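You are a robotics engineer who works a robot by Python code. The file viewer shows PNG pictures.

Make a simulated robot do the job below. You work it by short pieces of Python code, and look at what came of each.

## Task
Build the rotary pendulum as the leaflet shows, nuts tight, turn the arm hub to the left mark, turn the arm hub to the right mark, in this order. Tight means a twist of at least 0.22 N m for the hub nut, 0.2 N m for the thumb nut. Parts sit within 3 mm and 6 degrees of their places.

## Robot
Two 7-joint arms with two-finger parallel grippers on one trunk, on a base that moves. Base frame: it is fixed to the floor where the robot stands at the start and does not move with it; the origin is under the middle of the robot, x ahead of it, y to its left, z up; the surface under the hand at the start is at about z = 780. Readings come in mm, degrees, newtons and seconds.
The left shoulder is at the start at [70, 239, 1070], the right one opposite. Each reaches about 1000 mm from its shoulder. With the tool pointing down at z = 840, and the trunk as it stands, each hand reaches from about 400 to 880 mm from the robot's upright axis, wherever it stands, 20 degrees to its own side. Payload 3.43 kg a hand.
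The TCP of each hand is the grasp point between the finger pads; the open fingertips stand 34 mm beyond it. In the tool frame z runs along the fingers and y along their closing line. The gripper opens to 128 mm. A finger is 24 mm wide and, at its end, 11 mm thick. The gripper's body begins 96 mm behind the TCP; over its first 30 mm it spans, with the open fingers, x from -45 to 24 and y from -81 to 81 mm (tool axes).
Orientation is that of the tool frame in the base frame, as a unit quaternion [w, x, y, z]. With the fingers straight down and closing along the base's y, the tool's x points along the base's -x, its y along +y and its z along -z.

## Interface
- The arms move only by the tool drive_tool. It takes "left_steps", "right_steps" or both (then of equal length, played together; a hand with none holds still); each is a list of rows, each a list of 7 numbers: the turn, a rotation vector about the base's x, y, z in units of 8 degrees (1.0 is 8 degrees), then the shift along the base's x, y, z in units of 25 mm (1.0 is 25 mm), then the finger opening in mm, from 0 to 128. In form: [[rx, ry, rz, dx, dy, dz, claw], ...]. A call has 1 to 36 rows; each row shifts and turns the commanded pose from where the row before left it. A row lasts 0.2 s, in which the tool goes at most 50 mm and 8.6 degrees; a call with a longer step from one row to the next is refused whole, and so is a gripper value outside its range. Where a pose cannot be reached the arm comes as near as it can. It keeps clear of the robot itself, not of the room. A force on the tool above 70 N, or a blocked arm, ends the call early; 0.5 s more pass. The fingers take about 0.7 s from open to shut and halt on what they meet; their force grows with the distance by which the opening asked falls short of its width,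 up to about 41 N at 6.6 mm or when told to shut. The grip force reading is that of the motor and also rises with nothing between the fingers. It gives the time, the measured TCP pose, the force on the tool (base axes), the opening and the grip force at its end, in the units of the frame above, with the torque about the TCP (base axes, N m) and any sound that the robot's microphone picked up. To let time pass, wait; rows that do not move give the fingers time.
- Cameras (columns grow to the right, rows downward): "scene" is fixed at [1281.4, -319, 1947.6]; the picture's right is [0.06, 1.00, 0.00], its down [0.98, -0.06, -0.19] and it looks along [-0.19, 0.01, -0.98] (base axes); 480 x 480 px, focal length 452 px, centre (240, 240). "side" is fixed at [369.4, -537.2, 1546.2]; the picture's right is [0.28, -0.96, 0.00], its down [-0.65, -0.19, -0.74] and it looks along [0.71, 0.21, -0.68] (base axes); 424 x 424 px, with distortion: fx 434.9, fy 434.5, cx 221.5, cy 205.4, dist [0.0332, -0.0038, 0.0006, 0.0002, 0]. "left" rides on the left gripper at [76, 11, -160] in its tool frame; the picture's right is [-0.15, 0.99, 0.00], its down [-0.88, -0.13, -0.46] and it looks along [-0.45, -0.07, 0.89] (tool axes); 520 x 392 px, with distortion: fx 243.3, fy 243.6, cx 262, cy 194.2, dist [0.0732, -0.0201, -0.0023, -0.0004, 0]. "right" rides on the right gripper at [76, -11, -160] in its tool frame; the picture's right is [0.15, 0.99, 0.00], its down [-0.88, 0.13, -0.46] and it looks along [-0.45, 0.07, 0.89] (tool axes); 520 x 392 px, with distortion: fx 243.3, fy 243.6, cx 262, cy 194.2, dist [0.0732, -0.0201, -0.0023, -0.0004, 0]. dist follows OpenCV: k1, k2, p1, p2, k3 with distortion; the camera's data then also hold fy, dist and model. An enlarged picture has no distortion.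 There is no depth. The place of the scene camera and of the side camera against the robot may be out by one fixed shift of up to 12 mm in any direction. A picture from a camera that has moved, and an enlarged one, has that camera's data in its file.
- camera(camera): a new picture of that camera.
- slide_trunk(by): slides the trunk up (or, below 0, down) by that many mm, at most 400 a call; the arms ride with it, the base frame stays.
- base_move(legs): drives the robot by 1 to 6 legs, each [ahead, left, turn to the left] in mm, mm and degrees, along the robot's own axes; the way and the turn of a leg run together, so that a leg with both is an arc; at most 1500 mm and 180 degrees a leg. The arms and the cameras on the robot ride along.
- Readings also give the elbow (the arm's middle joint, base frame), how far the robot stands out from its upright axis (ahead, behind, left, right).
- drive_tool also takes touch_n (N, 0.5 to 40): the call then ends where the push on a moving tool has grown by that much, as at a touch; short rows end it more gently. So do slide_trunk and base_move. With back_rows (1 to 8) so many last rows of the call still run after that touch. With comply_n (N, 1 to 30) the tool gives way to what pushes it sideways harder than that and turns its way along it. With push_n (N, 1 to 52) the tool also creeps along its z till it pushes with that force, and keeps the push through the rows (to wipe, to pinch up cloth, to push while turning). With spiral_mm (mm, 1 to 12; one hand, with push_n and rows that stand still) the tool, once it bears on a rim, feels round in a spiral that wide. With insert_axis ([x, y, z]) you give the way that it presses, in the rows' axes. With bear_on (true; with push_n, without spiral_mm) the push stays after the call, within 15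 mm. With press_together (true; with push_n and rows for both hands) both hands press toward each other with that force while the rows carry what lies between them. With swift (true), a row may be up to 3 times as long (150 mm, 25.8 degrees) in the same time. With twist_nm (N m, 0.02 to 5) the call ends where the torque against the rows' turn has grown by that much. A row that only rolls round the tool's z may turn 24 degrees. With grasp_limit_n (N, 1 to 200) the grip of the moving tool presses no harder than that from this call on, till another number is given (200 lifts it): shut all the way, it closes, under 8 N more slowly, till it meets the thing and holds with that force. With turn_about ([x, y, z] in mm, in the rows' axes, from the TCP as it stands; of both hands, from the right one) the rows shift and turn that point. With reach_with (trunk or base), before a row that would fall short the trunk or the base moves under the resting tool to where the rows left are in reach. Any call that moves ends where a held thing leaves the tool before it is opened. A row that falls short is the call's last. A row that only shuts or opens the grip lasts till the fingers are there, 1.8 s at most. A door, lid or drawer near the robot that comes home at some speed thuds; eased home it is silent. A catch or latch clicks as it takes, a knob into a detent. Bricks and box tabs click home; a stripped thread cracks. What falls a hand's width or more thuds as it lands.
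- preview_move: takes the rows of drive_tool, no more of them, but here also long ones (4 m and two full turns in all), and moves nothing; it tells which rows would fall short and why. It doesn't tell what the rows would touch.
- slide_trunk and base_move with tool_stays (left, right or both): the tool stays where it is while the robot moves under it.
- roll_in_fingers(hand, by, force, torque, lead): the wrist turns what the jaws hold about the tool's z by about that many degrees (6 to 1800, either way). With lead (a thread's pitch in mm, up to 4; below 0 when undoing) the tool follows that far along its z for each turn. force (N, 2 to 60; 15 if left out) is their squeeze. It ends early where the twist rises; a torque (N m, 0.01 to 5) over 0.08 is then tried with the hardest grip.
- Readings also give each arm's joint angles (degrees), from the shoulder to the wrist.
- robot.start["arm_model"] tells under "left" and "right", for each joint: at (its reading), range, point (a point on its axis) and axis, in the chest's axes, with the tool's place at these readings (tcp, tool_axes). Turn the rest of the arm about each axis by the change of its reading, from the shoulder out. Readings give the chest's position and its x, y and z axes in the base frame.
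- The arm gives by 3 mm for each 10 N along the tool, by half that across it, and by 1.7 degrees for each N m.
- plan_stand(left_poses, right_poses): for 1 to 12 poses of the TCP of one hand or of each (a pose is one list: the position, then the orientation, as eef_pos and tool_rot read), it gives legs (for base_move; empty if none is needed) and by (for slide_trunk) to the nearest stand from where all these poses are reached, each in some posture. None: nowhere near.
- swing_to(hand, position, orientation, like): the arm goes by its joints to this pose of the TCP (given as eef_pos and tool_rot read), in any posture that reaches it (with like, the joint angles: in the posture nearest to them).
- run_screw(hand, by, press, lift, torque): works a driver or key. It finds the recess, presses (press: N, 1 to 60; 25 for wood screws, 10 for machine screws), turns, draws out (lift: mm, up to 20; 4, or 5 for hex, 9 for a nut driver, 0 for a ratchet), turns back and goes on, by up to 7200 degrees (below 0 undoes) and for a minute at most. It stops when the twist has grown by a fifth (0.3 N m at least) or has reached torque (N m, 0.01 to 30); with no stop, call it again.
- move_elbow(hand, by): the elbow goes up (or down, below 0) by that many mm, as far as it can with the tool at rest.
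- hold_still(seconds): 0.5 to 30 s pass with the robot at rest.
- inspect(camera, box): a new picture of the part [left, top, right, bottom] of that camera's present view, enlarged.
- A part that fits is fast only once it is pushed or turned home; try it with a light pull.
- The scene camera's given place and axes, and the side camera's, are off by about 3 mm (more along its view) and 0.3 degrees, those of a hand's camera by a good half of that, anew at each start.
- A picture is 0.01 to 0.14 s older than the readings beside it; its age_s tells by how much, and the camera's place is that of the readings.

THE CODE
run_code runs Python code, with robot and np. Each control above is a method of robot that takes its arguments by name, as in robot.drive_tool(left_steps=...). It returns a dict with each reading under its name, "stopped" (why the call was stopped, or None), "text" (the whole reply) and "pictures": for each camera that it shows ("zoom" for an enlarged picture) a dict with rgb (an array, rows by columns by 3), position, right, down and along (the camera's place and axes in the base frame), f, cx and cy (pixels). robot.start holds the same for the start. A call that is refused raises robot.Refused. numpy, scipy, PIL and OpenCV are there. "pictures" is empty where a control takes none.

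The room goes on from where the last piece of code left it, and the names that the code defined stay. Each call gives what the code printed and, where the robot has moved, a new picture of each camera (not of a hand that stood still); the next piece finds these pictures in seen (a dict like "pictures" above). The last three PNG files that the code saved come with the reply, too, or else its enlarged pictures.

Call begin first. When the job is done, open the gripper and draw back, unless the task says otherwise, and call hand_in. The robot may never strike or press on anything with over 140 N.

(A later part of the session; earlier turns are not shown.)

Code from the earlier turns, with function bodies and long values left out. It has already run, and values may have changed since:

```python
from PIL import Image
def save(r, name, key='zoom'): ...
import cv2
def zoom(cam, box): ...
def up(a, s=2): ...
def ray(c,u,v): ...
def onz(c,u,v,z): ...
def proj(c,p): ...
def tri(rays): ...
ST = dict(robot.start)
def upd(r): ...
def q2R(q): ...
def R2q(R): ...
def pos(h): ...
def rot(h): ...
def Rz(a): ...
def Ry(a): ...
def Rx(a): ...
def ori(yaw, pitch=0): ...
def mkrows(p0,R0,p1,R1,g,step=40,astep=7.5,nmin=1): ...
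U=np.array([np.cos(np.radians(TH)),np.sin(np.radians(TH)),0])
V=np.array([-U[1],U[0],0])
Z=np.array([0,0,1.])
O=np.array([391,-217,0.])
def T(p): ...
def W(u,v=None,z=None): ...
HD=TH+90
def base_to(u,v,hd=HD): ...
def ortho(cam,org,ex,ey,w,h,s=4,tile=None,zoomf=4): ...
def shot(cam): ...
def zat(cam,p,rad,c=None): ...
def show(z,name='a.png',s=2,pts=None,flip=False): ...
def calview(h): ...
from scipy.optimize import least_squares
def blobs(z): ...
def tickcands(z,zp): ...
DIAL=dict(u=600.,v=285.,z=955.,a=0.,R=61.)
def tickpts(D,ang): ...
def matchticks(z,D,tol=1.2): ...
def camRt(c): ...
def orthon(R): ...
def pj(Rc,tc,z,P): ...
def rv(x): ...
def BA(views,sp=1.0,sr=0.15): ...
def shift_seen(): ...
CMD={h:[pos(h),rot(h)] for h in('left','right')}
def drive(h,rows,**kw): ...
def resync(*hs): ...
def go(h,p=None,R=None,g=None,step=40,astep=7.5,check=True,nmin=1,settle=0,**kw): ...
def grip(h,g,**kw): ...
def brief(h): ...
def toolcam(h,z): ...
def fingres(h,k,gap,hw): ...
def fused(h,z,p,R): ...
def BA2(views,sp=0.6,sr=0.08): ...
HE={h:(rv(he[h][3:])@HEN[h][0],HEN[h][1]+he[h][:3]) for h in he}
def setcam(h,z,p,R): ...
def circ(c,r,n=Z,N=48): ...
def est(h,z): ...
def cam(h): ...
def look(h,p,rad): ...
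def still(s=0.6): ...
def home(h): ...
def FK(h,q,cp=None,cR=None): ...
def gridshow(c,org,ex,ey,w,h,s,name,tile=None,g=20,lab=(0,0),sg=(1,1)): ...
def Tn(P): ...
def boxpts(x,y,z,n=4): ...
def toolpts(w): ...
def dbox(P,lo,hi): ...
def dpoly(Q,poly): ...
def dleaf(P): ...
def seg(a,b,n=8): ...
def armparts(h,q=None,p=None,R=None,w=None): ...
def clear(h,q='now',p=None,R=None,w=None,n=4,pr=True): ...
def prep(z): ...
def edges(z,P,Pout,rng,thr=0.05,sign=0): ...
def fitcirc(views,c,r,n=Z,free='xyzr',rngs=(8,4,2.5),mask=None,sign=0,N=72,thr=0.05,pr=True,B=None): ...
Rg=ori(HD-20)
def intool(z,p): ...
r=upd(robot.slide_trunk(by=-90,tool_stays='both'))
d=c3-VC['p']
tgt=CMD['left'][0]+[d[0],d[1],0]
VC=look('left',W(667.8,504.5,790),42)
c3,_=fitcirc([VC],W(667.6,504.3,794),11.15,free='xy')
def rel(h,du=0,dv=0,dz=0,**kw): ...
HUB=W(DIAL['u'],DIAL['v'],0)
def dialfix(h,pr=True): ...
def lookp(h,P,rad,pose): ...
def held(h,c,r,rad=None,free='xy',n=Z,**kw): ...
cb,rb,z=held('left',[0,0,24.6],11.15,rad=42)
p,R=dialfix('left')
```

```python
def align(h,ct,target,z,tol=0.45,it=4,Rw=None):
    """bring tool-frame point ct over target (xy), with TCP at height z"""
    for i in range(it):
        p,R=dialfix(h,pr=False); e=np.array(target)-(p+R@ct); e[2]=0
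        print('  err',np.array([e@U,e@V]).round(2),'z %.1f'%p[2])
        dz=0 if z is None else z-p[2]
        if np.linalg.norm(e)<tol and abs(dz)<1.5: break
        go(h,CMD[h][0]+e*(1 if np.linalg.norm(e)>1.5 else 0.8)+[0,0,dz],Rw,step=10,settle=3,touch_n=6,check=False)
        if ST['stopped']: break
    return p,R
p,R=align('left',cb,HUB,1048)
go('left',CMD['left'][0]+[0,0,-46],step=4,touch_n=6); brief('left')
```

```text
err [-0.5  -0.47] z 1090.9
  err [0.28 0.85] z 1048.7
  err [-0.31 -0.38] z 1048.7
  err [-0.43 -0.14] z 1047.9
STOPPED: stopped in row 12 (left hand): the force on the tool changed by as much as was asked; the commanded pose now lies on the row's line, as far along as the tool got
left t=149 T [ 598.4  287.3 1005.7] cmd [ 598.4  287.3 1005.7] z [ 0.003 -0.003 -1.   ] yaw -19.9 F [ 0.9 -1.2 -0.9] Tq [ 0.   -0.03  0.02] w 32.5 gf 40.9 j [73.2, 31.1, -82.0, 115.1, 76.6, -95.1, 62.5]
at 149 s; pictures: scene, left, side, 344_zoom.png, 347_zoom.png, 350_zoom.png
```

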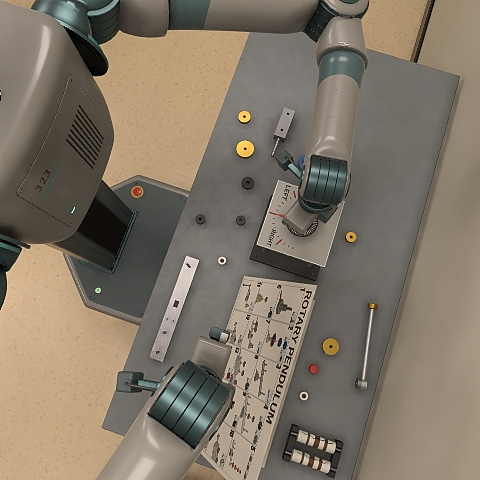

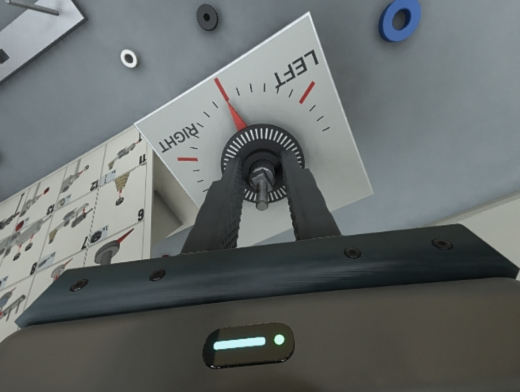

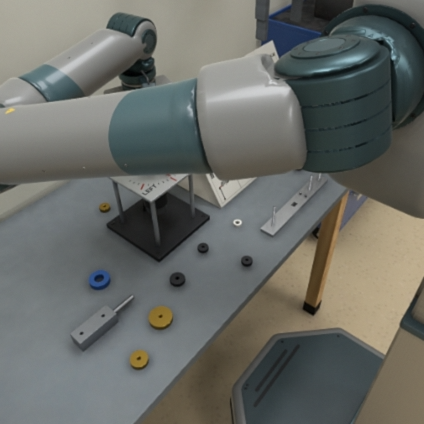

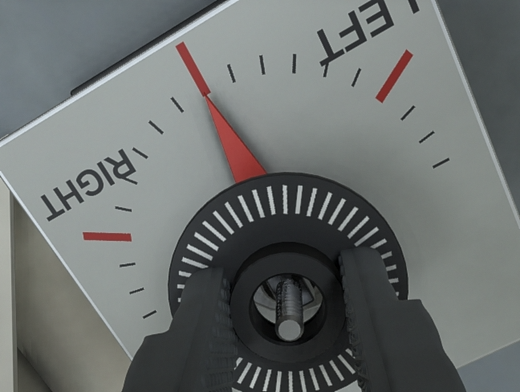

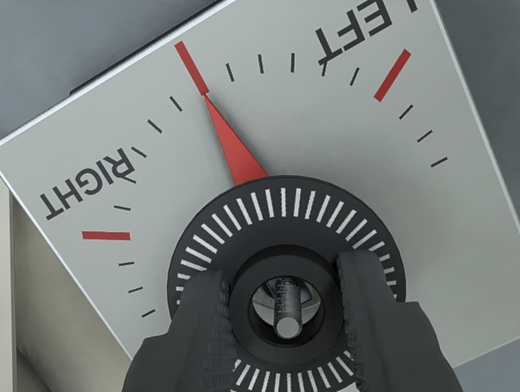

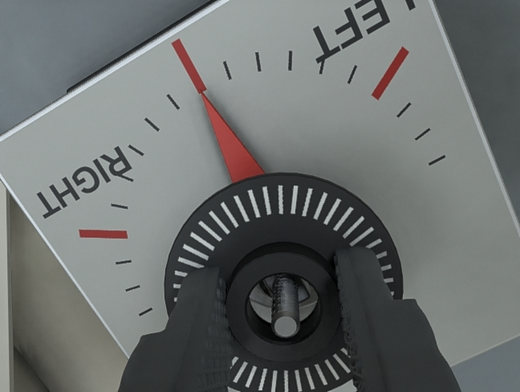

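```python
grip('left',46); rel('left',0,0,90,step=20)
z=look('left',HUB+[0,0,975],45); cd,rd=fitcirc([z],HUB+[0,0,969],36,free='xyr'); show(z,'a.png',pts=[circ(cd,rd)])
go('left',W(420,300,1090),ori(HD),g=70); go('left',W(395,310,900),ori(HD),settle=3); clear('left')
VA=look('left',W(395,262,790),35)
go('left',W(395,245,880),ori(HD),settle=3); VB=look('left',W(395,262,790),35)
c1,r1=fitcirc([VA,VB],W(395,261,793),20,rngs=(14,6,3))
c2,r2=fitcirc([VA,VB],c1,10.5)
show(VA,'b.png',pts=[circ(c1,r1),circ(c2,r2)]);show(VB,'c.png',pts=[circ(c1,r1),circ(c2,r2)])
```

```text
circle [598.85 287.99 969.  ] d=72.23 inl 71/72 rms 0.28
left clear [(46, 'body', 'stand'), (68, 'fing', 'stand'), (106, 'fing', 'table'), (107, 'box', 'stand')]
off command [ 1.346 -3.891 -2.6  ] [ 0.192 -0.285  0.084]
circle [392.83 261.05 792.4 ] d=43.67 inl 71/144 rms 0.37
circle [393.43 261.22 791.26] d=21.62 inl 87/144 rms 0.44
at 156 s; pictures: scene, left, side, a.png, b.png, c.png
```

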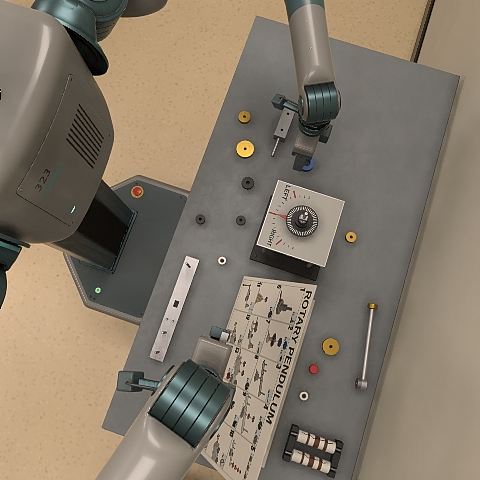

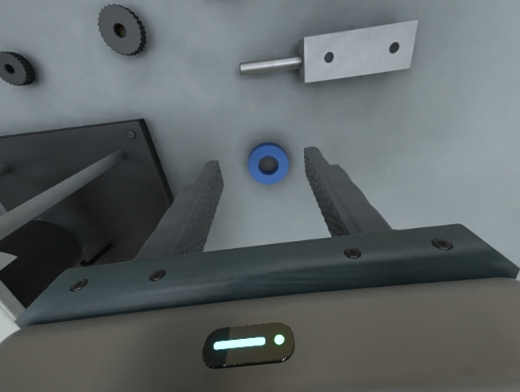

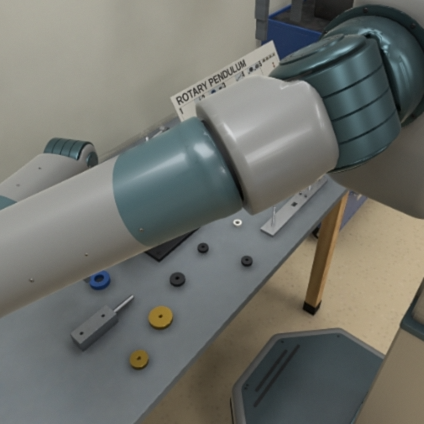

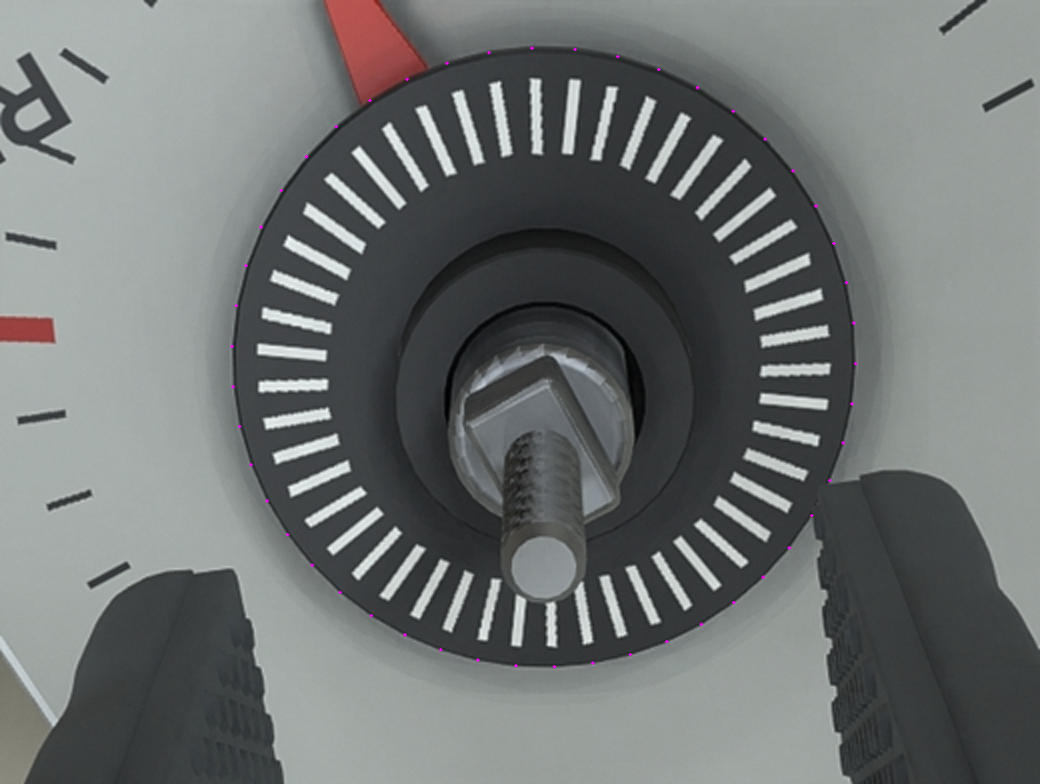

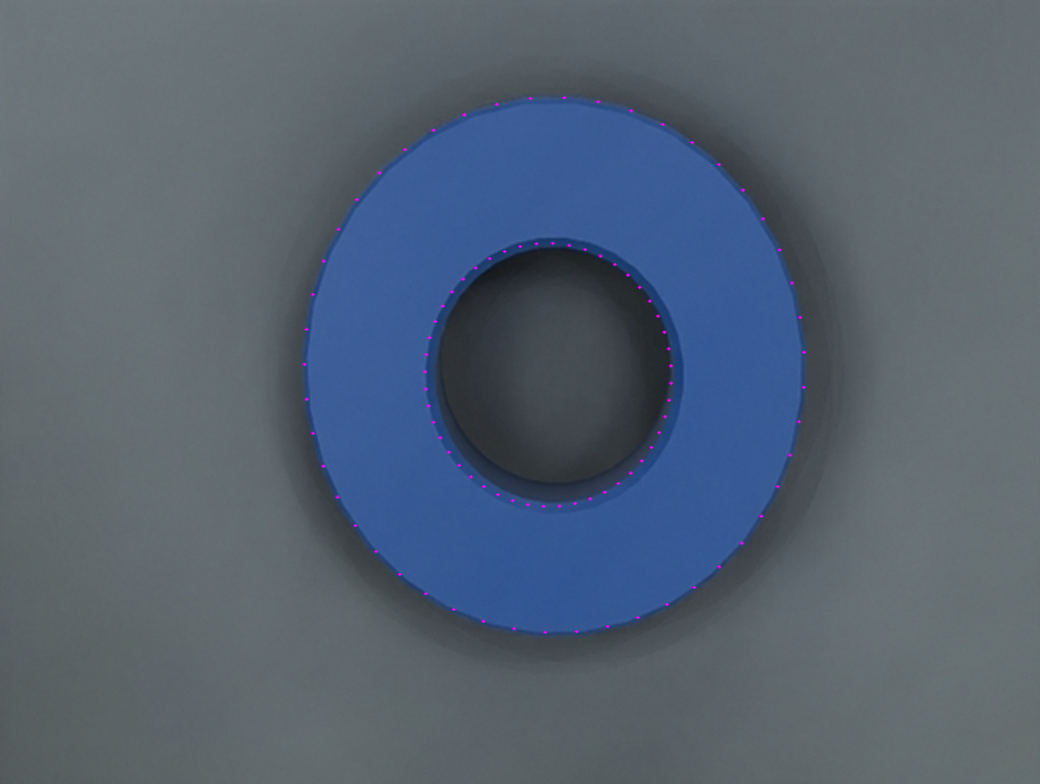

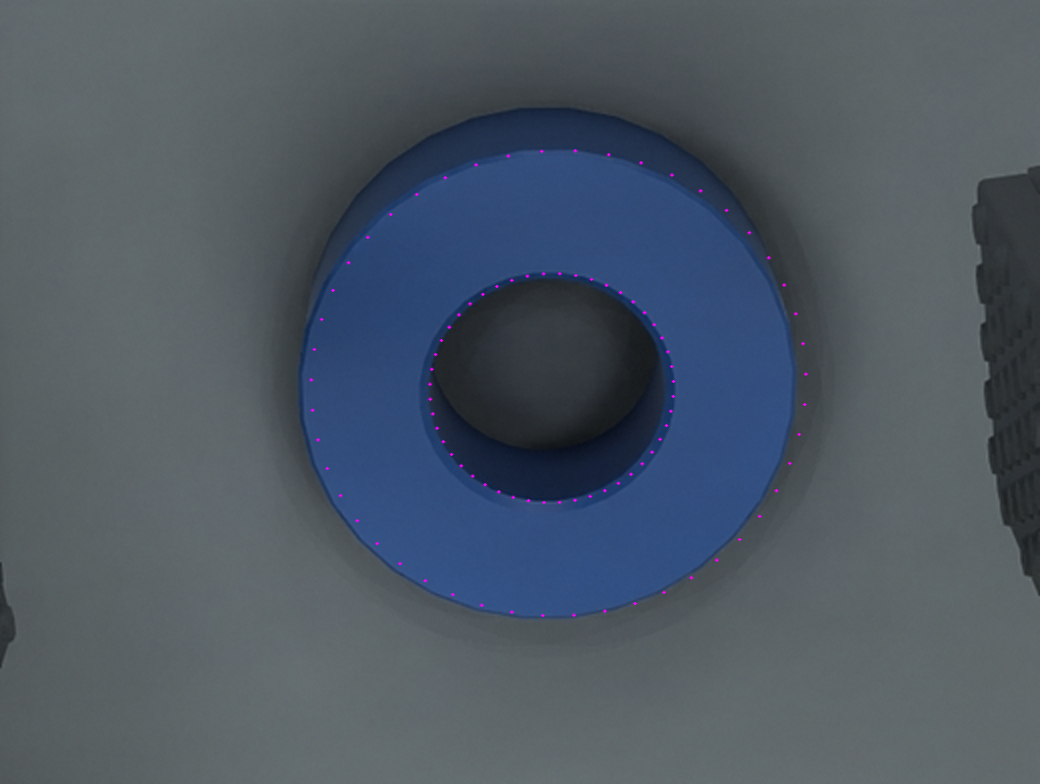

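```python
def cyl_fit(z,c,r,hh,rngs=(12,6,3),sign=0,pr=False,rin=None,free='xy',ok_fn=None):
    """fit the silhouette of an upright cylinder (top centre c, radius r, height hh) in one view"""
    c=np.array(c,float); N=72; t=np.linspace(0,2*np.pi,N,endpoint=False); Dv=np.stack([np.cos(t),np.sin(t),0*t],1)
    for rng in rngs:
        near=((c+r*Dv-z['position'])*Dv).sum(1)<0
        off=np.zeros((N,3)); off[near,2]=-hh
        P=c+r*Dv+off; E,nn,ok,g=edges(z,P,P+Dv*0.5,rng,0.05,sign)
        if ok_fn is not None: ok&=ok_fn(z,P)
        def f(x): return ((proj(z,c+[x[0],x[1],0]+(r+(x[2] if 'r' in free else 0))*Dv+off)-E)*nn).sum(1)[ok]
        s=least_squares(f,np.zeros(3 if 'r' in free else 2),loss='soft_l1'); s=least_squares(f,s.x,loss='cauchy',f_scale=0.6)
        c=c+[s.x[0],s.x[1],0]; r=r+(s.x[2] if 'r' in free else 0)
    inl=(np.abs(s.fun)<1).sum()
    if pr: print('cyl',T(c).round(2),'d %.2f inl %d/%d'%(2*r,inl,ok.sum()))
    return c,r,inl
def notfinger(z,P):
    """True where the point is not hidden by a finger"""
    h=z['h']; w=ST[h+'_gripper_width']/2; q=np.atleast_2d(proj(z,P)); ok=np.ones(len(q),bool)
    for s in(-1,1):
        B=np.array([[x,s*y,zz] for x in(-13,13) for (y,zz) in((w-0.8,35),(w+12,35),(w-0.8,-60),(w+24,-60),(w+18,10))])
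        hull=cv2.convexHull(proj(z,z['p']+B@z['R'].T).astype(np.float32))
        ok&=np.array([cv2.pointPolygonTest(hull,(float(a),float(b)),False)<0 for a,b in q])
    return ok
def centre_on(h,meas,ztcp,tol=0.5,it=3,off=(0,0),step=6):
    """meas() -> (view, world centre); move so that it lies on the tool's axis"""
    for i in range(it+1):
        z,c=meas(); ct=intool(z,c); e=z['R']@np.array([ct[0]-off[0],ct[1]-off[1],0]); dz=ztcp-z['p'][2]
        print('  part in tool',ct.round(2),'T',T(c).round(1),'tcp z %.1f'%z['p'][2])
        if (abs(ct[0]-off[0])<tol and abs(ct[1]-off[1])<tol*1.6 and abs(dz)<1.2) or i==it: break
        if abs(dz)<1.2: dz=0
        go(h,CMD[h][0]+[e[0],e[1],0]+[0,0,dz],step=step,touch_n=5,settle=2); 
        if ST['stopped']: break
        still(0.5)
    return z,c
def round_meas(h,c0,r,hh,**kw):
    st={'c':np.array(c0,float)}
    def m():
        z=look(h,st['c'],max(r*1.5,24)); c,_,inl=cyl_fit(z,st['c'],r,hh,ok_fn=notfinger,**kw); st['c']=c; return z,c
    return m
go('left',W(393,261,850),ori(HD),g=62,settle=2); still()
m=round_meas('left',W(393,261,793),21.8,13)
z,c=centre_on('left',m,816.5); show(z,'a.png',pts=[circ(c,21.8),circ(c-[0,0,13],21.8)]); brief('left')
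```

```text
part in tool [-1.2   1.2  57.18] T [393.  259.9 793. ] tcp z 850.2
  part in tool [ 2.43 -1.08 22.31] T [392.8 260.3 793. ] tcp z 815.3
  part in tool [ 0.6  -0.26 22.21] T [392.8 260.4 793. ] tcp z 815.2
  part in tool [ 0.19 -0.68 23.71] T [392.8 260.2 793. ] tcp z 816.7
left t=163 T [391.4 260.8 816.7] cmd [392.9 259.8 817.1] z [ 0.002  0.003 -1.   ] yaw 0.1 F [0.3 0.4 0.2] Tq [ 0.01  0.01 -0.01] w 62.3 gf 0.0 j [54.4, 54.0, -86.6, 108.9, 61.1, -73.0, 58.9]
at 163 s; pictures: scene, left, side, a.png
```

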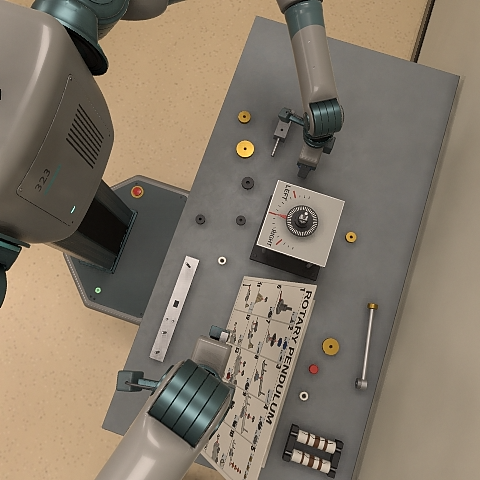

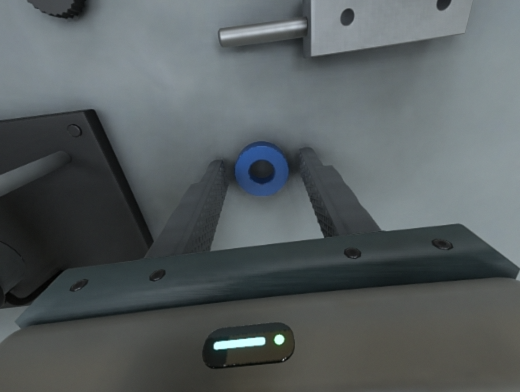

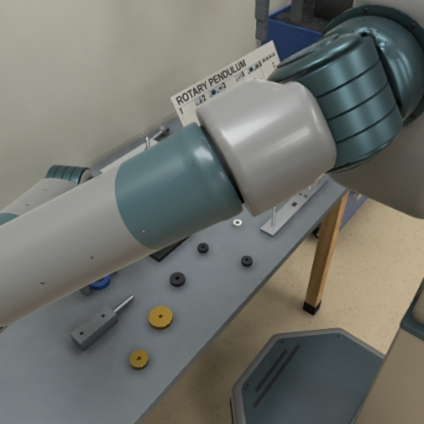

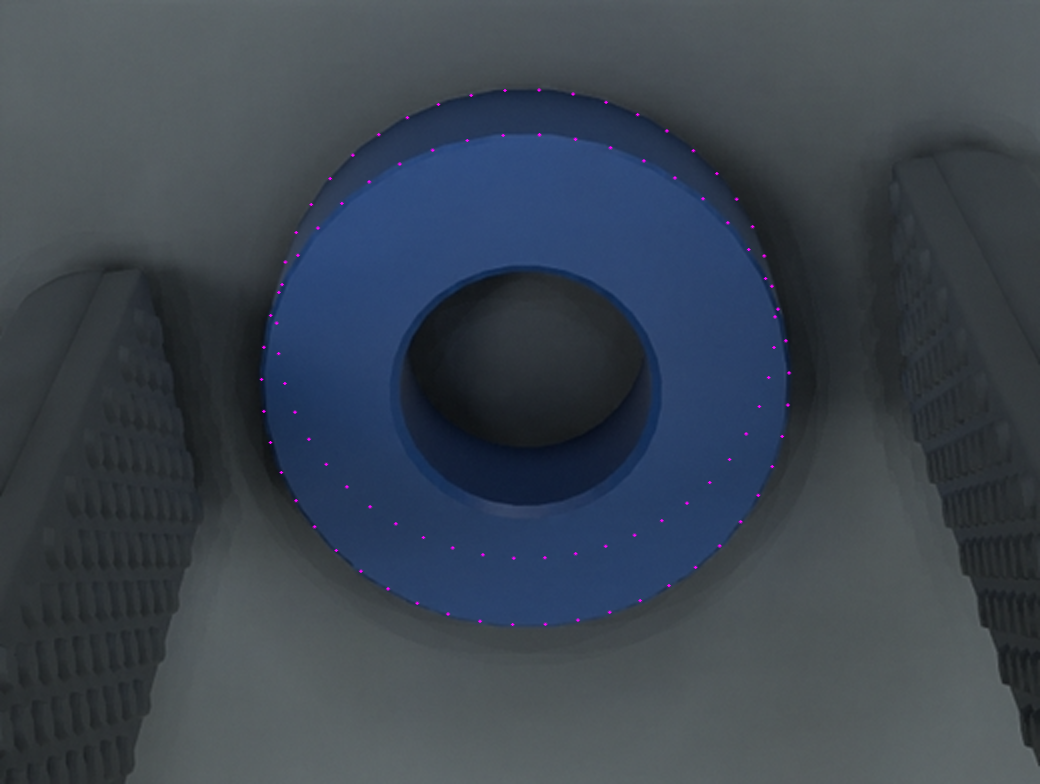

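```python
grip('left',0); still(); brief('left')
rel('left',0,0,30,step=10); go('left',W(400,262,1095))
cb,rb,z=held('left',[0,0,23.7],11.2,rad=30,rngs=(10,4,2)); show(z,'a.png',pts=[circ(cb,rb)])
go('left',HUB+[0,0,1090],ori(HD-20),settle=2); still()
def align(h,ct,target,z,tol=0.45,it=4,Rw=None,fix=None):
    for i in range(it+1):
        p,R=(fix or dialfix)(h,pr=False); e=np.array(target)-(p+R@ct); e[2]=0
        print('  err',np.array([e@U,e@V]).round(2),'z %.1f'%p[2])
        dz=0 if z is None else z-p[2]
        if (np.linalg.norm(e)<tol and abs(dz)<1.5) or i==it: break
        if abs(dz)<1.5: dz=0
        go(h,CMD[h][0]+e*(1 if np.linalg.norm(e)>1.5 else 0.8)+[0,0,dz],Rw,step=8,settle=2,touch_n=6,check=False)
        if ST['stopped']: break
        still(0.5)
    return p,R
p,R=align('left',cb,HUB,None,tol=1.2)
p,R=align('left',cb,HUB,1044,tol=0.6)
go('left',CMD['left'][0]+[0,0,-30],step=2.5,touch_n=6); brief('left')
p,R=dialfix('left'); print(T(p+R@cb))
```

```text
left t=164 T [393.2 260.2 817.4] cmd [393.  259.9 817.2] z [ 0.002 -0.001 -1.   ] yaw -0.1 F [-0.2 -0.3  0.3] Tq [ 0.02 -0.04  0.  ] w 42.0 gf 40.7 j [54.4, 53.9, -86.6, 108.8, 61.2, -73.1, 58.9]
held [-0.48  0.09 23.7 ] d 22.40
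  err [-3.06 -1.72] z 1089.4
  err [ 1.44 -0.06] z 1089.6
  err [ 0.53 -0.32] z 1089.7
  err [ 0.53 -0.32] z 1089.7
  err [1.19 2.23] z 1043.0
  err [-0.05 -0.34] z 1043.2
STOPPED: stopped in row 12 (left hand): the force on the tool changed by as much as was asked; the commanded pose now lies on the row's line, as far along as the tool got
left t=180 T [ 601.2  288.1 1019.3] cmd [ 601.2  288.1 1019.3] z [ 0.  0. -1.] yaw -20.0 F [ 0.3 -0.4 -0.9] Tq [-0.04 -0.02  0.01] w 42.0 gf 40.8 j [76.2, 31.1, -83.0, 115.5, 79.1, -94.9, 63.4]
dialfix 13 [ 0.58  0.3  -0.36  0.01 -0.02 -0.02] rms 0.86
[600.65  288.563 994.701]
at 180 s; pictures: scene, left, side, a.png
```

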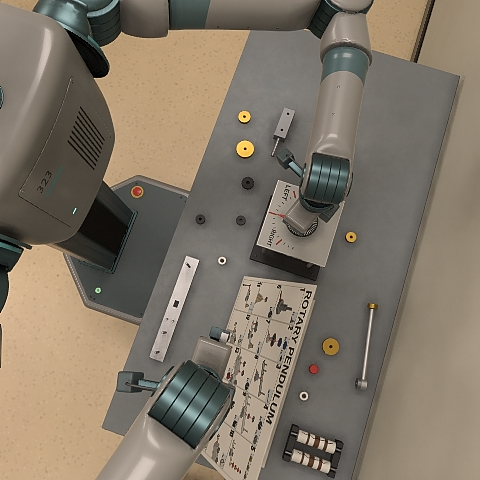

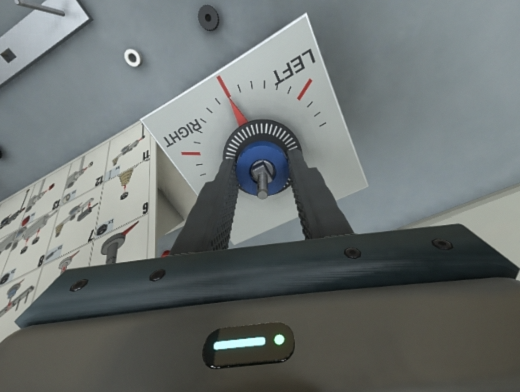

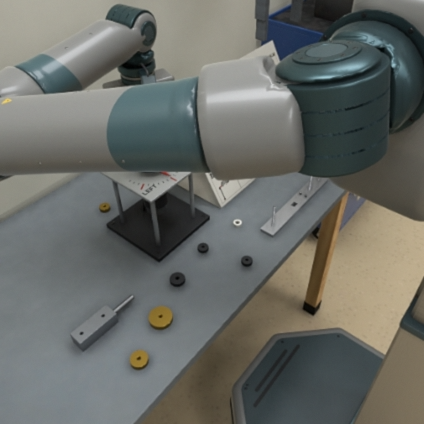

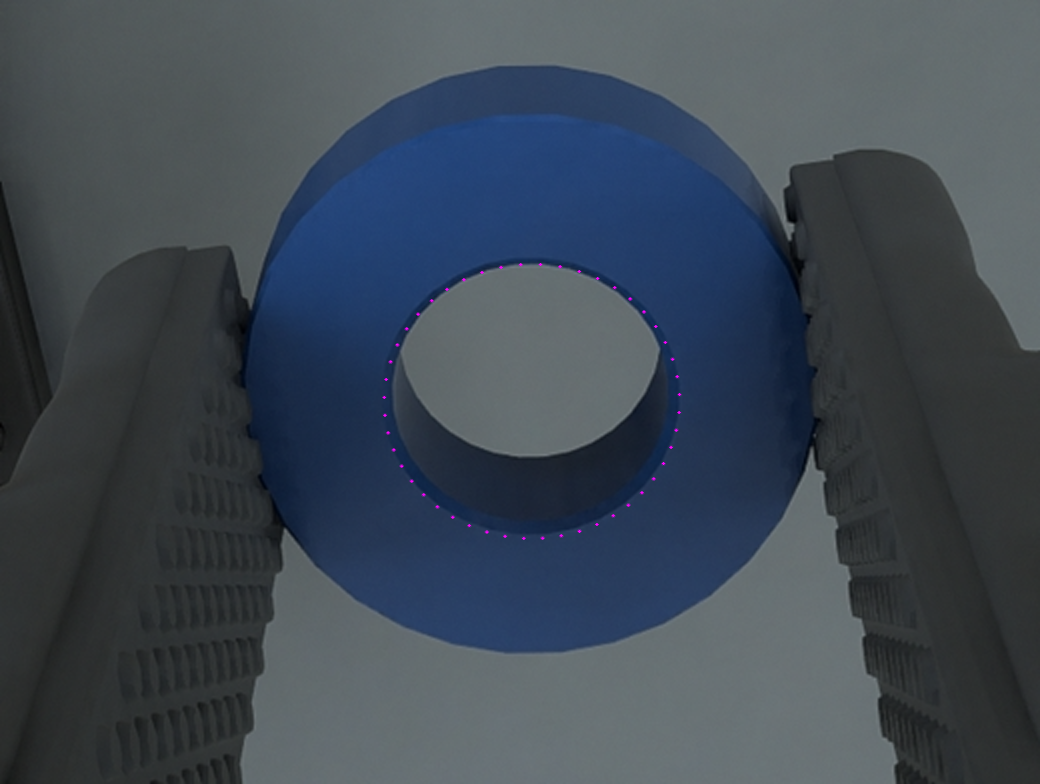

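```python
grip('left',56); rel('left',0,0,85,step=20)
z=look('left',HUB+[0,0,995],30); c,_,_=cyl_fit(z,HUB+[0,0,994.5],21.8,13,pr=True); show(z,'a.png',pts=[circ(c,21.8)])
go('left',W(420,260,1130),ori(HD))
base_to(680,-420); resync(); brief('left'); brief('right')
q=ST['right_joint angles']
try:
    r=upd(robot.swing_to(hand='right',position=list(map(float,W(880,40,1150))),orientation=R2q(ori(HD+45)),like=[q[0],q[1],q[2],q[3],q[4]+180,-q[5],q[6]+180-45])); print(r['stopped'])
except robot.Refused as e: print(e)
resync(); brief('right'); clear('right')
```

```text
cyl [599.69 286.78 994.5 ] d 43.60 inl 56/72
base [ 679.914 -416.932    0.   ] 67.0 None
left t=186 T [ 402.    73.2 1130.9] cmd [ 402.    73.2 1130.9] z [-0.005  0.003 -1.   ] yaw -0.6 F [0.1 0.  0.2] Tq [ 0.03 -0.04  0.01] w 56.0 gf 0.0 j [84.0, 56.1, -73.8, 124.5, 93.3, -101.3, 68.2]
right t=186 T [ 939.1   16.4 1202.1] cmd [ 939.1   16.4 1202.1] z [ 0.001  0.004 -1.   ] yaw -0.3 F [-0.3 -0.   0. ] Tq [ 0.02 -0.02  0.  ] w 127.5 gf 0.1 j [120.5, 54.2, -105.4, 131.3, -70.9, 85.9, -106.3]
None
right t=192 T [ 879.3   40.9 1150.6] cmd [ 879.3   40.9 1150.6] z [ 0.002 -0.002 -1.   ] yaw 44.8 F [-0.1  1.1 -0.1] Tq [ 0.04 -0.02 -0.01] w 127.5 gf 0.1 j [112.2, 44.5, -105.4, 129.1, 102.5, -80.7, 36.1]
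right clear [(136, 'upper', 'cab'), (147, 'fore', 'cab'), (249, 'fing', 'leaf'), (266, 'cam', 'cab')]
at 192 s; pictures: scene, right, left, side, a.png
```

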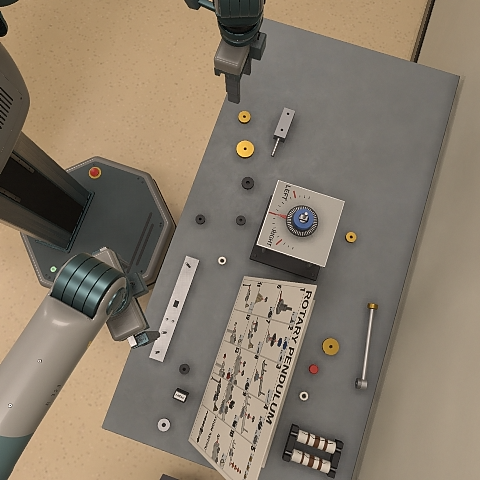

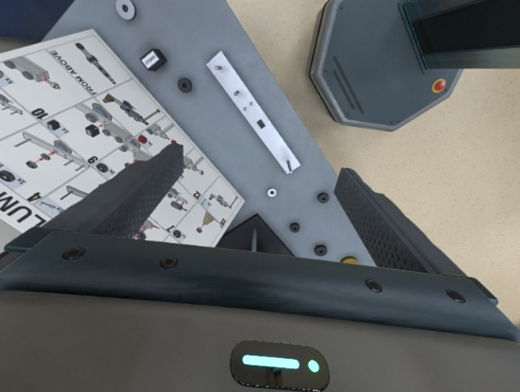

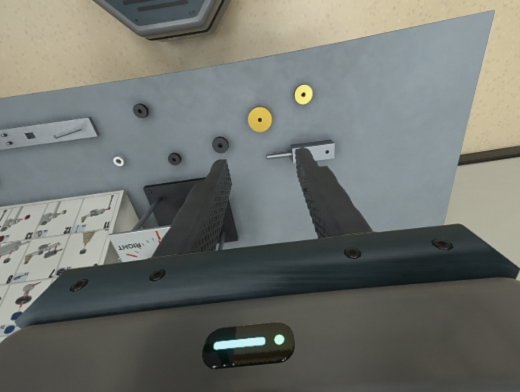

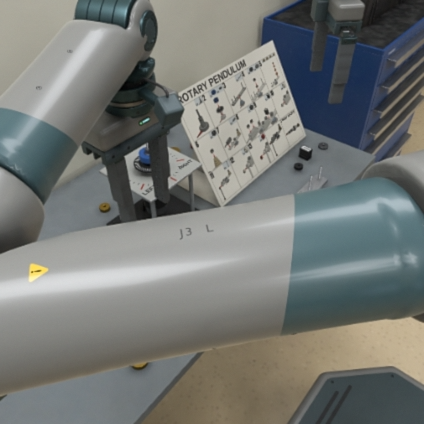

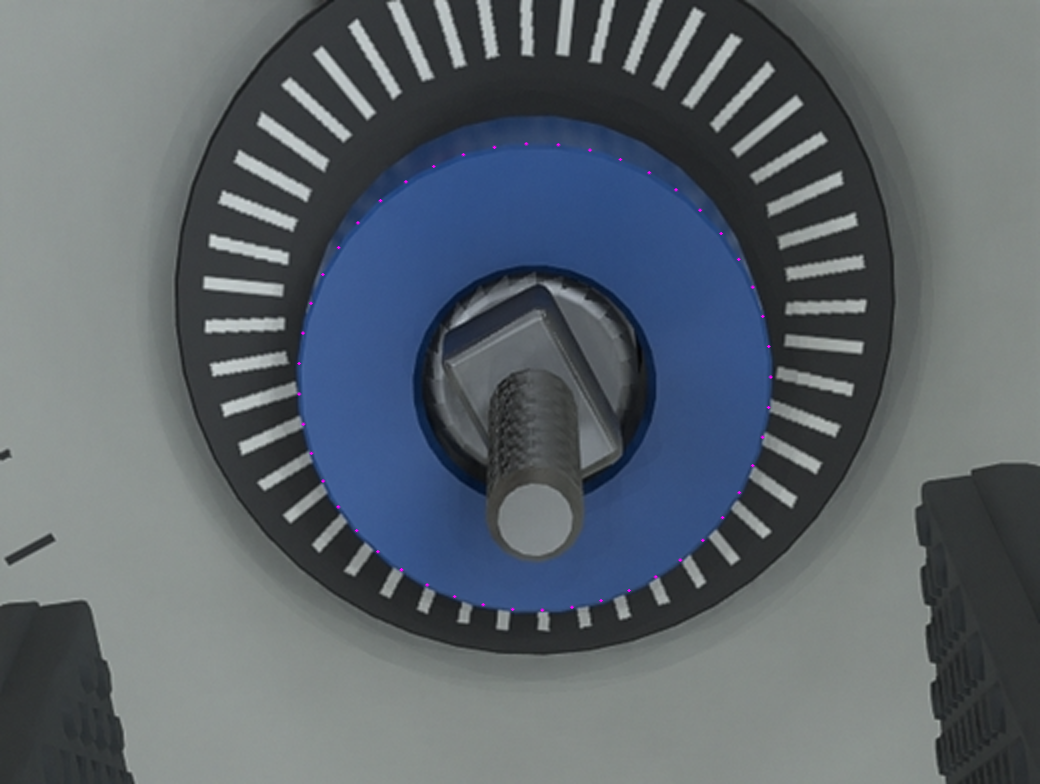

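```python
def topview(z,u0,u1,v0,v1,zz,s,g=10,name=None,pts=None):
    X,Y=np.meshgrid(u0+(np.arange(int((u1-u0)*s))+.5)/s,v1-(np.arange(int((v1-v0)*s))+.5)/s)
    P=O+X[...,None]*U+Y[...,None]*V+zz*Z
    uv=proj(z,P.reshape(-1,3)).reshape(*X.shape,2).astype(np.float32)-0.5
    im=cv2.remap(z['rgb'],uv[...,0],uv[...,1],cv2.INTER_CUBIC); ov=im.copy()
    for x in np.arange(np.ceil(u0/g)*g,u1,g): cv2.line(ov,(int((x-u0)*s),0),(int((x-u0)*s),im.shape[0]),(255,255,0),1); cv2.putText(im,'%g'%x,(int((x-u0)*s)+2,12),0,0.4,(255,0,0),1)
    for y in np.arange(np.ceil(v0/g)*g,v1,g): cv2.line(ov,(0,int((v1-y)*s)),(im.shape[1],int((v1-y)*s)),(255,255,0),1); cv2.putText(im,'%g'%y,(2,int((v1-y)*s)-2),0,0.4,(255,0,0),1)
    im=cv2.addWeighted(im,0.8,ov,0.2,0)
    if name: Image.fromarray(im).save(name)
    return im
go('right',W(800,62,950),ori(HD+90),g=70,settle=2); still(); clear('right'); brief('right')
B1=[look('right',W(u,62,795),40) for u in(760,865,950)]
go('right',W(880,62,900),ori(HD+90),settle=2); still()
B2=[look('right',W(u,62,795),40) for u in(860,950)]
ims=[topview(B1[0],715,815,40,85,788,9),topview(B1[1],820,920,40,85,788,9),topview(B2[0],820,920,40,85,788,9)]
Image.fromarray(np.vstack(ims)).save('a.png')
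ims=[topview(B1[2],905,1005,40,85,788,9),topview(B2[1],905,1005,40,85,788,9)]
Image.fromarray(np.vstack(ims)).save('b.png')
```

```text
right clear [(71, 'upper', 'cab'), (83, 'fore', 'cab'), (134, 'body', 'stand'), (139, 'fing', 'stand')]
right t=194 T [799.9  62.4 949.7] cmd [800.   62.1 949.9] z [ 0.001  0.004 -1.   ] yaw 90.2 F [ 0.6  0.4 -0.1] Tq [-0.01  0.01 -0.01] w 70.1 gf 0.0 j [90.2, 29.8, -114.3, 119.8, 77.1, -69.0, 1.7]
at 196 s; pictures: scene, right, side, a.png, b.png
```

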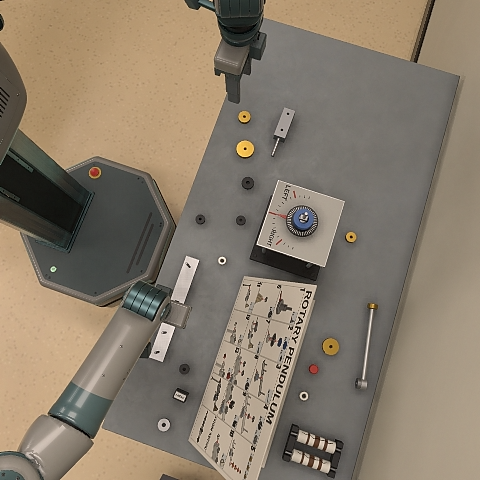

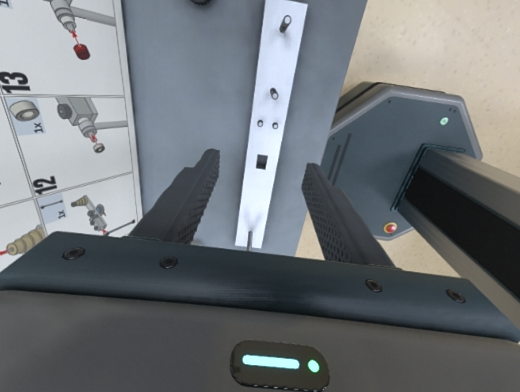

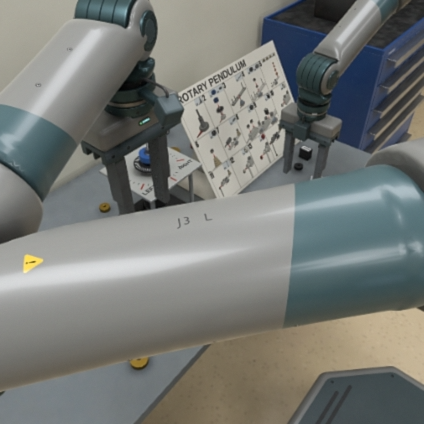

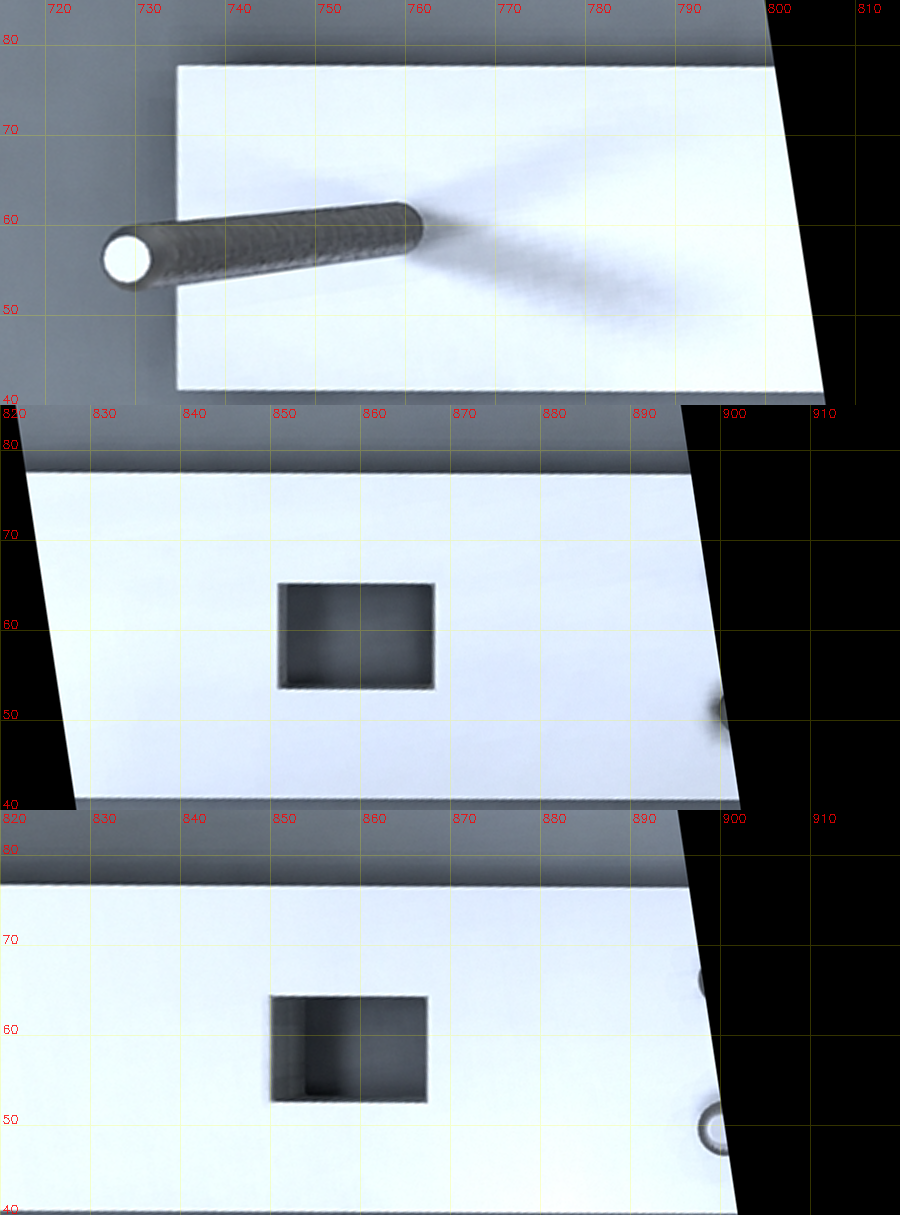

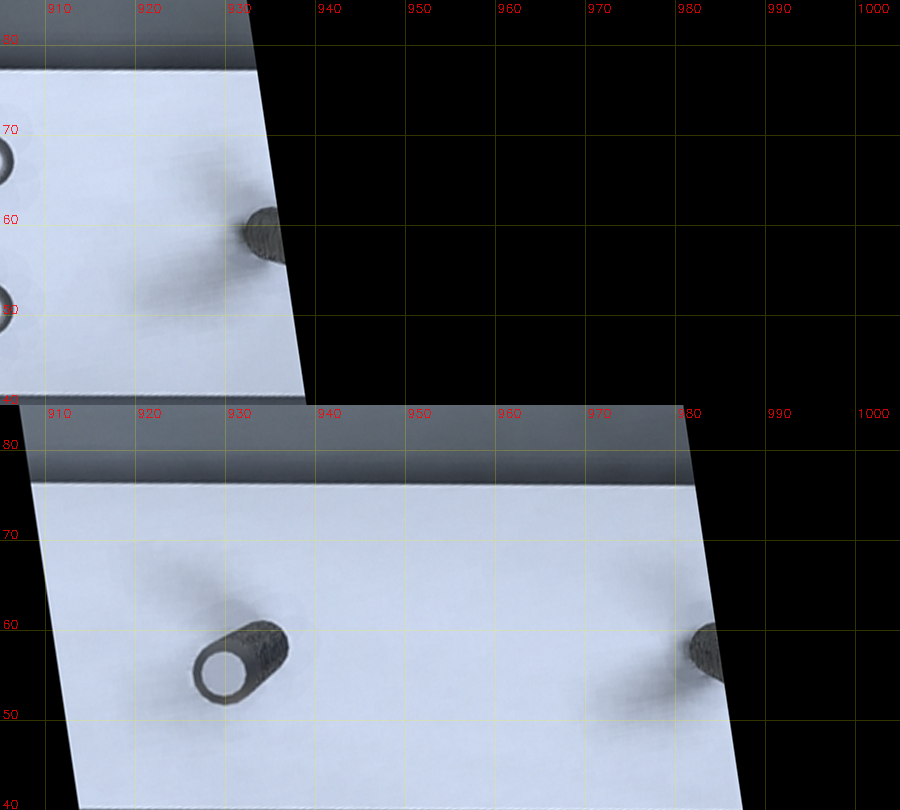

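```python
def fitlines(z,c,ang,segs,nrm=Z,rngs=(10,5,2.5),sign=0,ok_fn=None,pr=False,ex=None):
    """segs: list of (x0,y0,x1,y1,nx,ny,z) in the part's frame; fits x,y and the angle about nrm. ang in degrees from ex"""
    ex=U if ex is None else ex; nrm=np.array(nrm,float); ey=np.cross(nrm,ex); c=np.array(c,float)
    L=[];Nn=[]
    for x0,y0,x1,y1,nx,ny,zz in segs:
        k=int(max(6,np.hypot(x1-x0,y1-y0)/1.2))
        for t in np.linspace(0.08,0.92,k): L.append([x0+t*(x1-x0),y0+t*(y1-y0),zz]); Nn.append([nx,ny,0])
    L=np.array(L);Nn=np.array(Nn,float)
    def fr(a): return np.stack([np.cos(np.radians(a))*ex+np.sin(np.radians(a))*ey,-np.sin(np.radians(a))*ex+np.cos(np.radians(a))*ey,nrm])
    for rng in rngs:
        B=fr(ang); P=c+L@B; E,nn,ok,g=edges(z,P,P+0.5*Nn@B,rng,0.05,sign)
        # normal of the line in the picture
        tg=proj(z,P+0.5*np.cross(Nn@B,nrm))-proj(z,P); tg/=np.linalg.norm(tg,axis=1)[:,None]; nn=np.stack([-tg[:,1],tg[:,0]],1)
        if ok_fn is not None: ok&=ok_fn(z,P)
        f=lambda x:((proj(z,c+x[0]*ex+x[1]*ey+L@fr(ang+x[2]))-E)*nn).sum(1)[ok]
        s=least_squares(f,np.zeros(3),loss='soft_l1'); s=least_squares(f,s.x,loss='cauchy',f_scale=0.8)
        c=c+s.x[0]*ex+s.x[1]*ey; ang+=s.x[2]
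    if pr: print('lines ang %.2f inl %d/%d rms %.2f'%(ang,(np.abs(s.fun)<1.5).sum(),len(L),np.sqrt(np.mean(np.clip(s.fun,-3,3)**2))))
    return c,ang,c+L@fr(ang)
def rect(a,b,zz=0,cx=0): return [(cx-a,b,cx+a,b,0,1,zz),(cx-a,-b,cx+a,-b,0,-1,zz),(cx+a,-b,cx+a,b,1,0,zz),(cx-a,-b,cx-a,b,-1,0,zz)]
BARSEG=rect(8.7,5.9)+[(-35,18,35,18,0,1,0),(-35,-18,35,-18,0,-1,0)]
bs={'c':W(858.7,58.8,789.5),'a':-0.3}
def mbar():
    z=look('right',bs['c'],38); bs['c'],bs['a'],bs['P']=fitlines(z,bs['c'],bs['a'],BARSEG,ok_fn=notfinger,pr=True); return z,bs['c']
go('right',W(867,59,860),ori(HD+89.7),g=54,settle=2); still()
z,c=centre_on('right',mbar,830,off=(-8,0),it=1,tol=1)
z,c=centre_on('right',mbar,815.8,off=(-8,0),tol=0.8,step=4); show(z,'a.png',pts=[bs['P']]); brief('right'); clear('right')
```

```text
lines ang -0.30 inl 162/162 rms 0.23
  part in tool [-6.77 -0.84 69.41] T [859.4  58.9 789.5] tcp z 858.9
lines ang -0.25 inl 162/162 rms 0.22
  part in tool [-8.53  0.7  40.64] T [859.8  59.1 789.5] tcp z 830.1
lines ang -0.25 inl 162/162 rms 0.22
  part in tool [-8.54  0.7  40.64] T [859.8  59.1 789.5] tcp z 830.1
lines ang -0.23 inl 162/162 rms 0.23
  part in tool [-8.37  0.11 26.93] T [859.8  58.9 789.5] tcp z 816.4
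right t=202 T [867.9  59.2 817.2] cmd [867.7  58.9 816.6] z [-0.002 -0.    -1.   ] yaw 89.6 F [0.3 0.3 0.1] Tq [-0.02  0.01  0.  ] w 54.2 gf 0.0 j [77.0, 35.2, -120.0, 110.5, 63.7, -60.0, -4.9]
right clear [(20, 'upper', 'cab'), (22, 'fing', 'table'), (32, 'fore', 'cab'), (96, 'fing', 'leaf')]
at 203 s; pictures: scene, right, side, a.png
```

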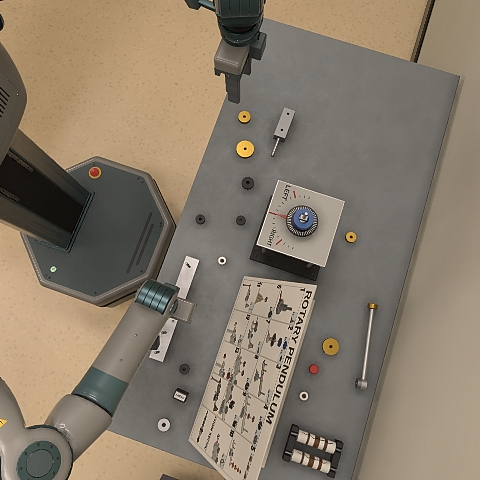

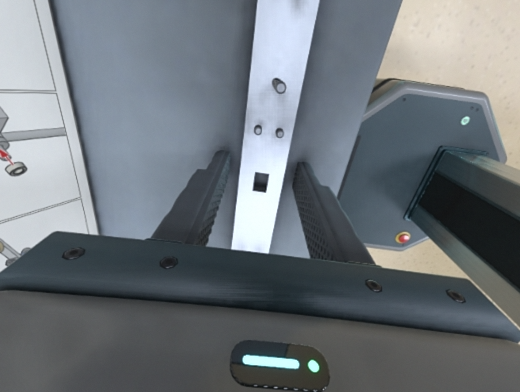

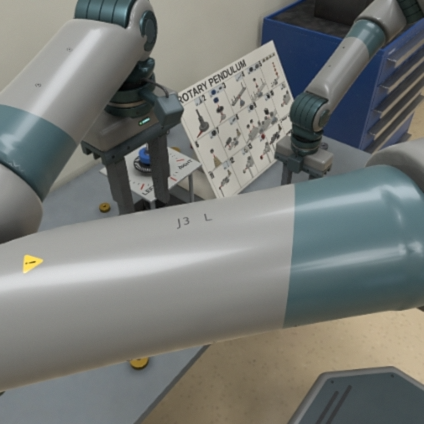

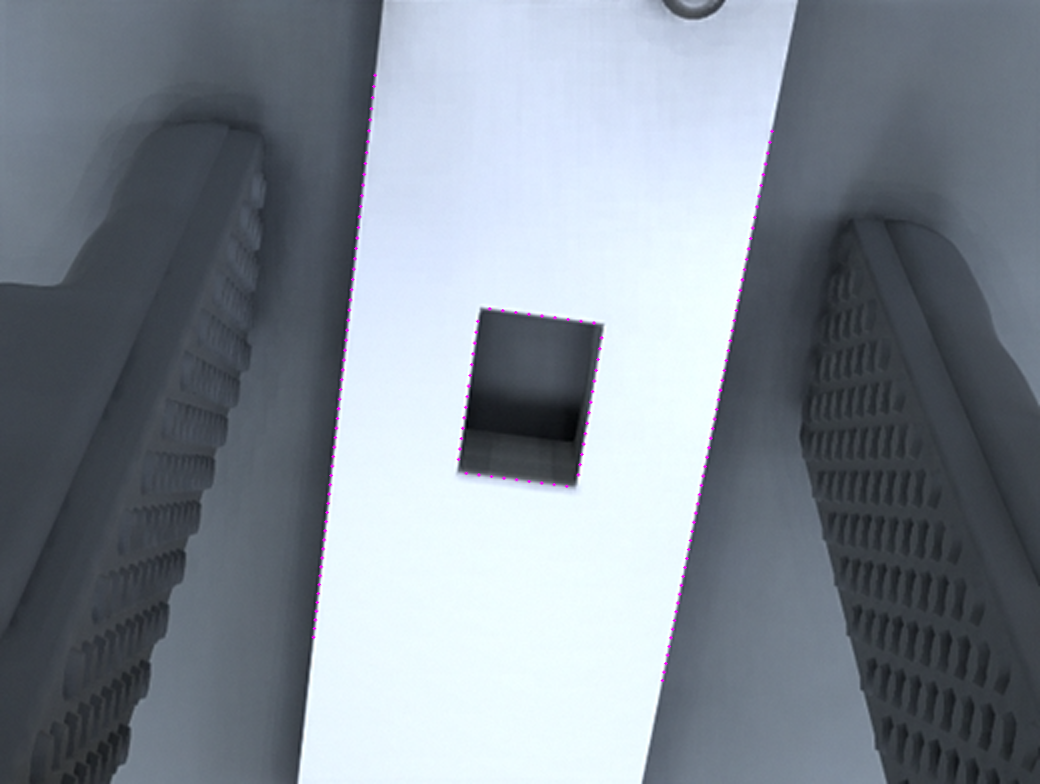

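```python
rel('right',0,0,-1,step=2,touch_n=5); grip('right',0); still(); brief('right')
rel('right',0,0,25,step=5,settle=2); still(); brief('right')
I3=(np.zeros(3),np.eye(3))
def heldbar():
    z=lookp('right',np.array([0,0,26.]),45,I3)
    c,a,P=fitlines(z,[-8.4,0,26.2],0,BARSEG,nrm=[0,0,-1],ex=np.array([1.,0,0]),ok_fn=notfinger,pr=True); print(c,a); show(z,'a.png',pts=[P]); return c,a
cb,ab=heldbar()
z=zoom('side',[230,130,350,250]); show(z,'b.png')
```

```text
right t=204 T [867.7  58.3 815.2] cmd [867.8  58.9 815.8] z [ 0.  0. -1.] yaw 89.6 F [ 0.9 -0.1  2.9] Tq [ 0.05  0.06 -0.03] w 35.6 gf 41.3 j [76.9, 35.2, -120.0, 110.3, 63.7, -60.0, -5.0]
right t=207 T [868.6  57.8 839.7] cmd [868.   58.6 840.5] z [ 0.    -0.002 -1.   ] yaw 89.6 F [ 0.   0.4 -3.3] Tq [0.03 0.   0.  ] w 35.6 gf 40.8 j [79.0, 36.2, -119.2, 113.0, 65.4, -61.8, -4.9]
lines ang 0.07 inl 91/162 rms 0.22
[-8.577  0.075 26.2  ] 0.0727077133705245
at 207 s; pictures: scene, right, side, a.png, b.png
```

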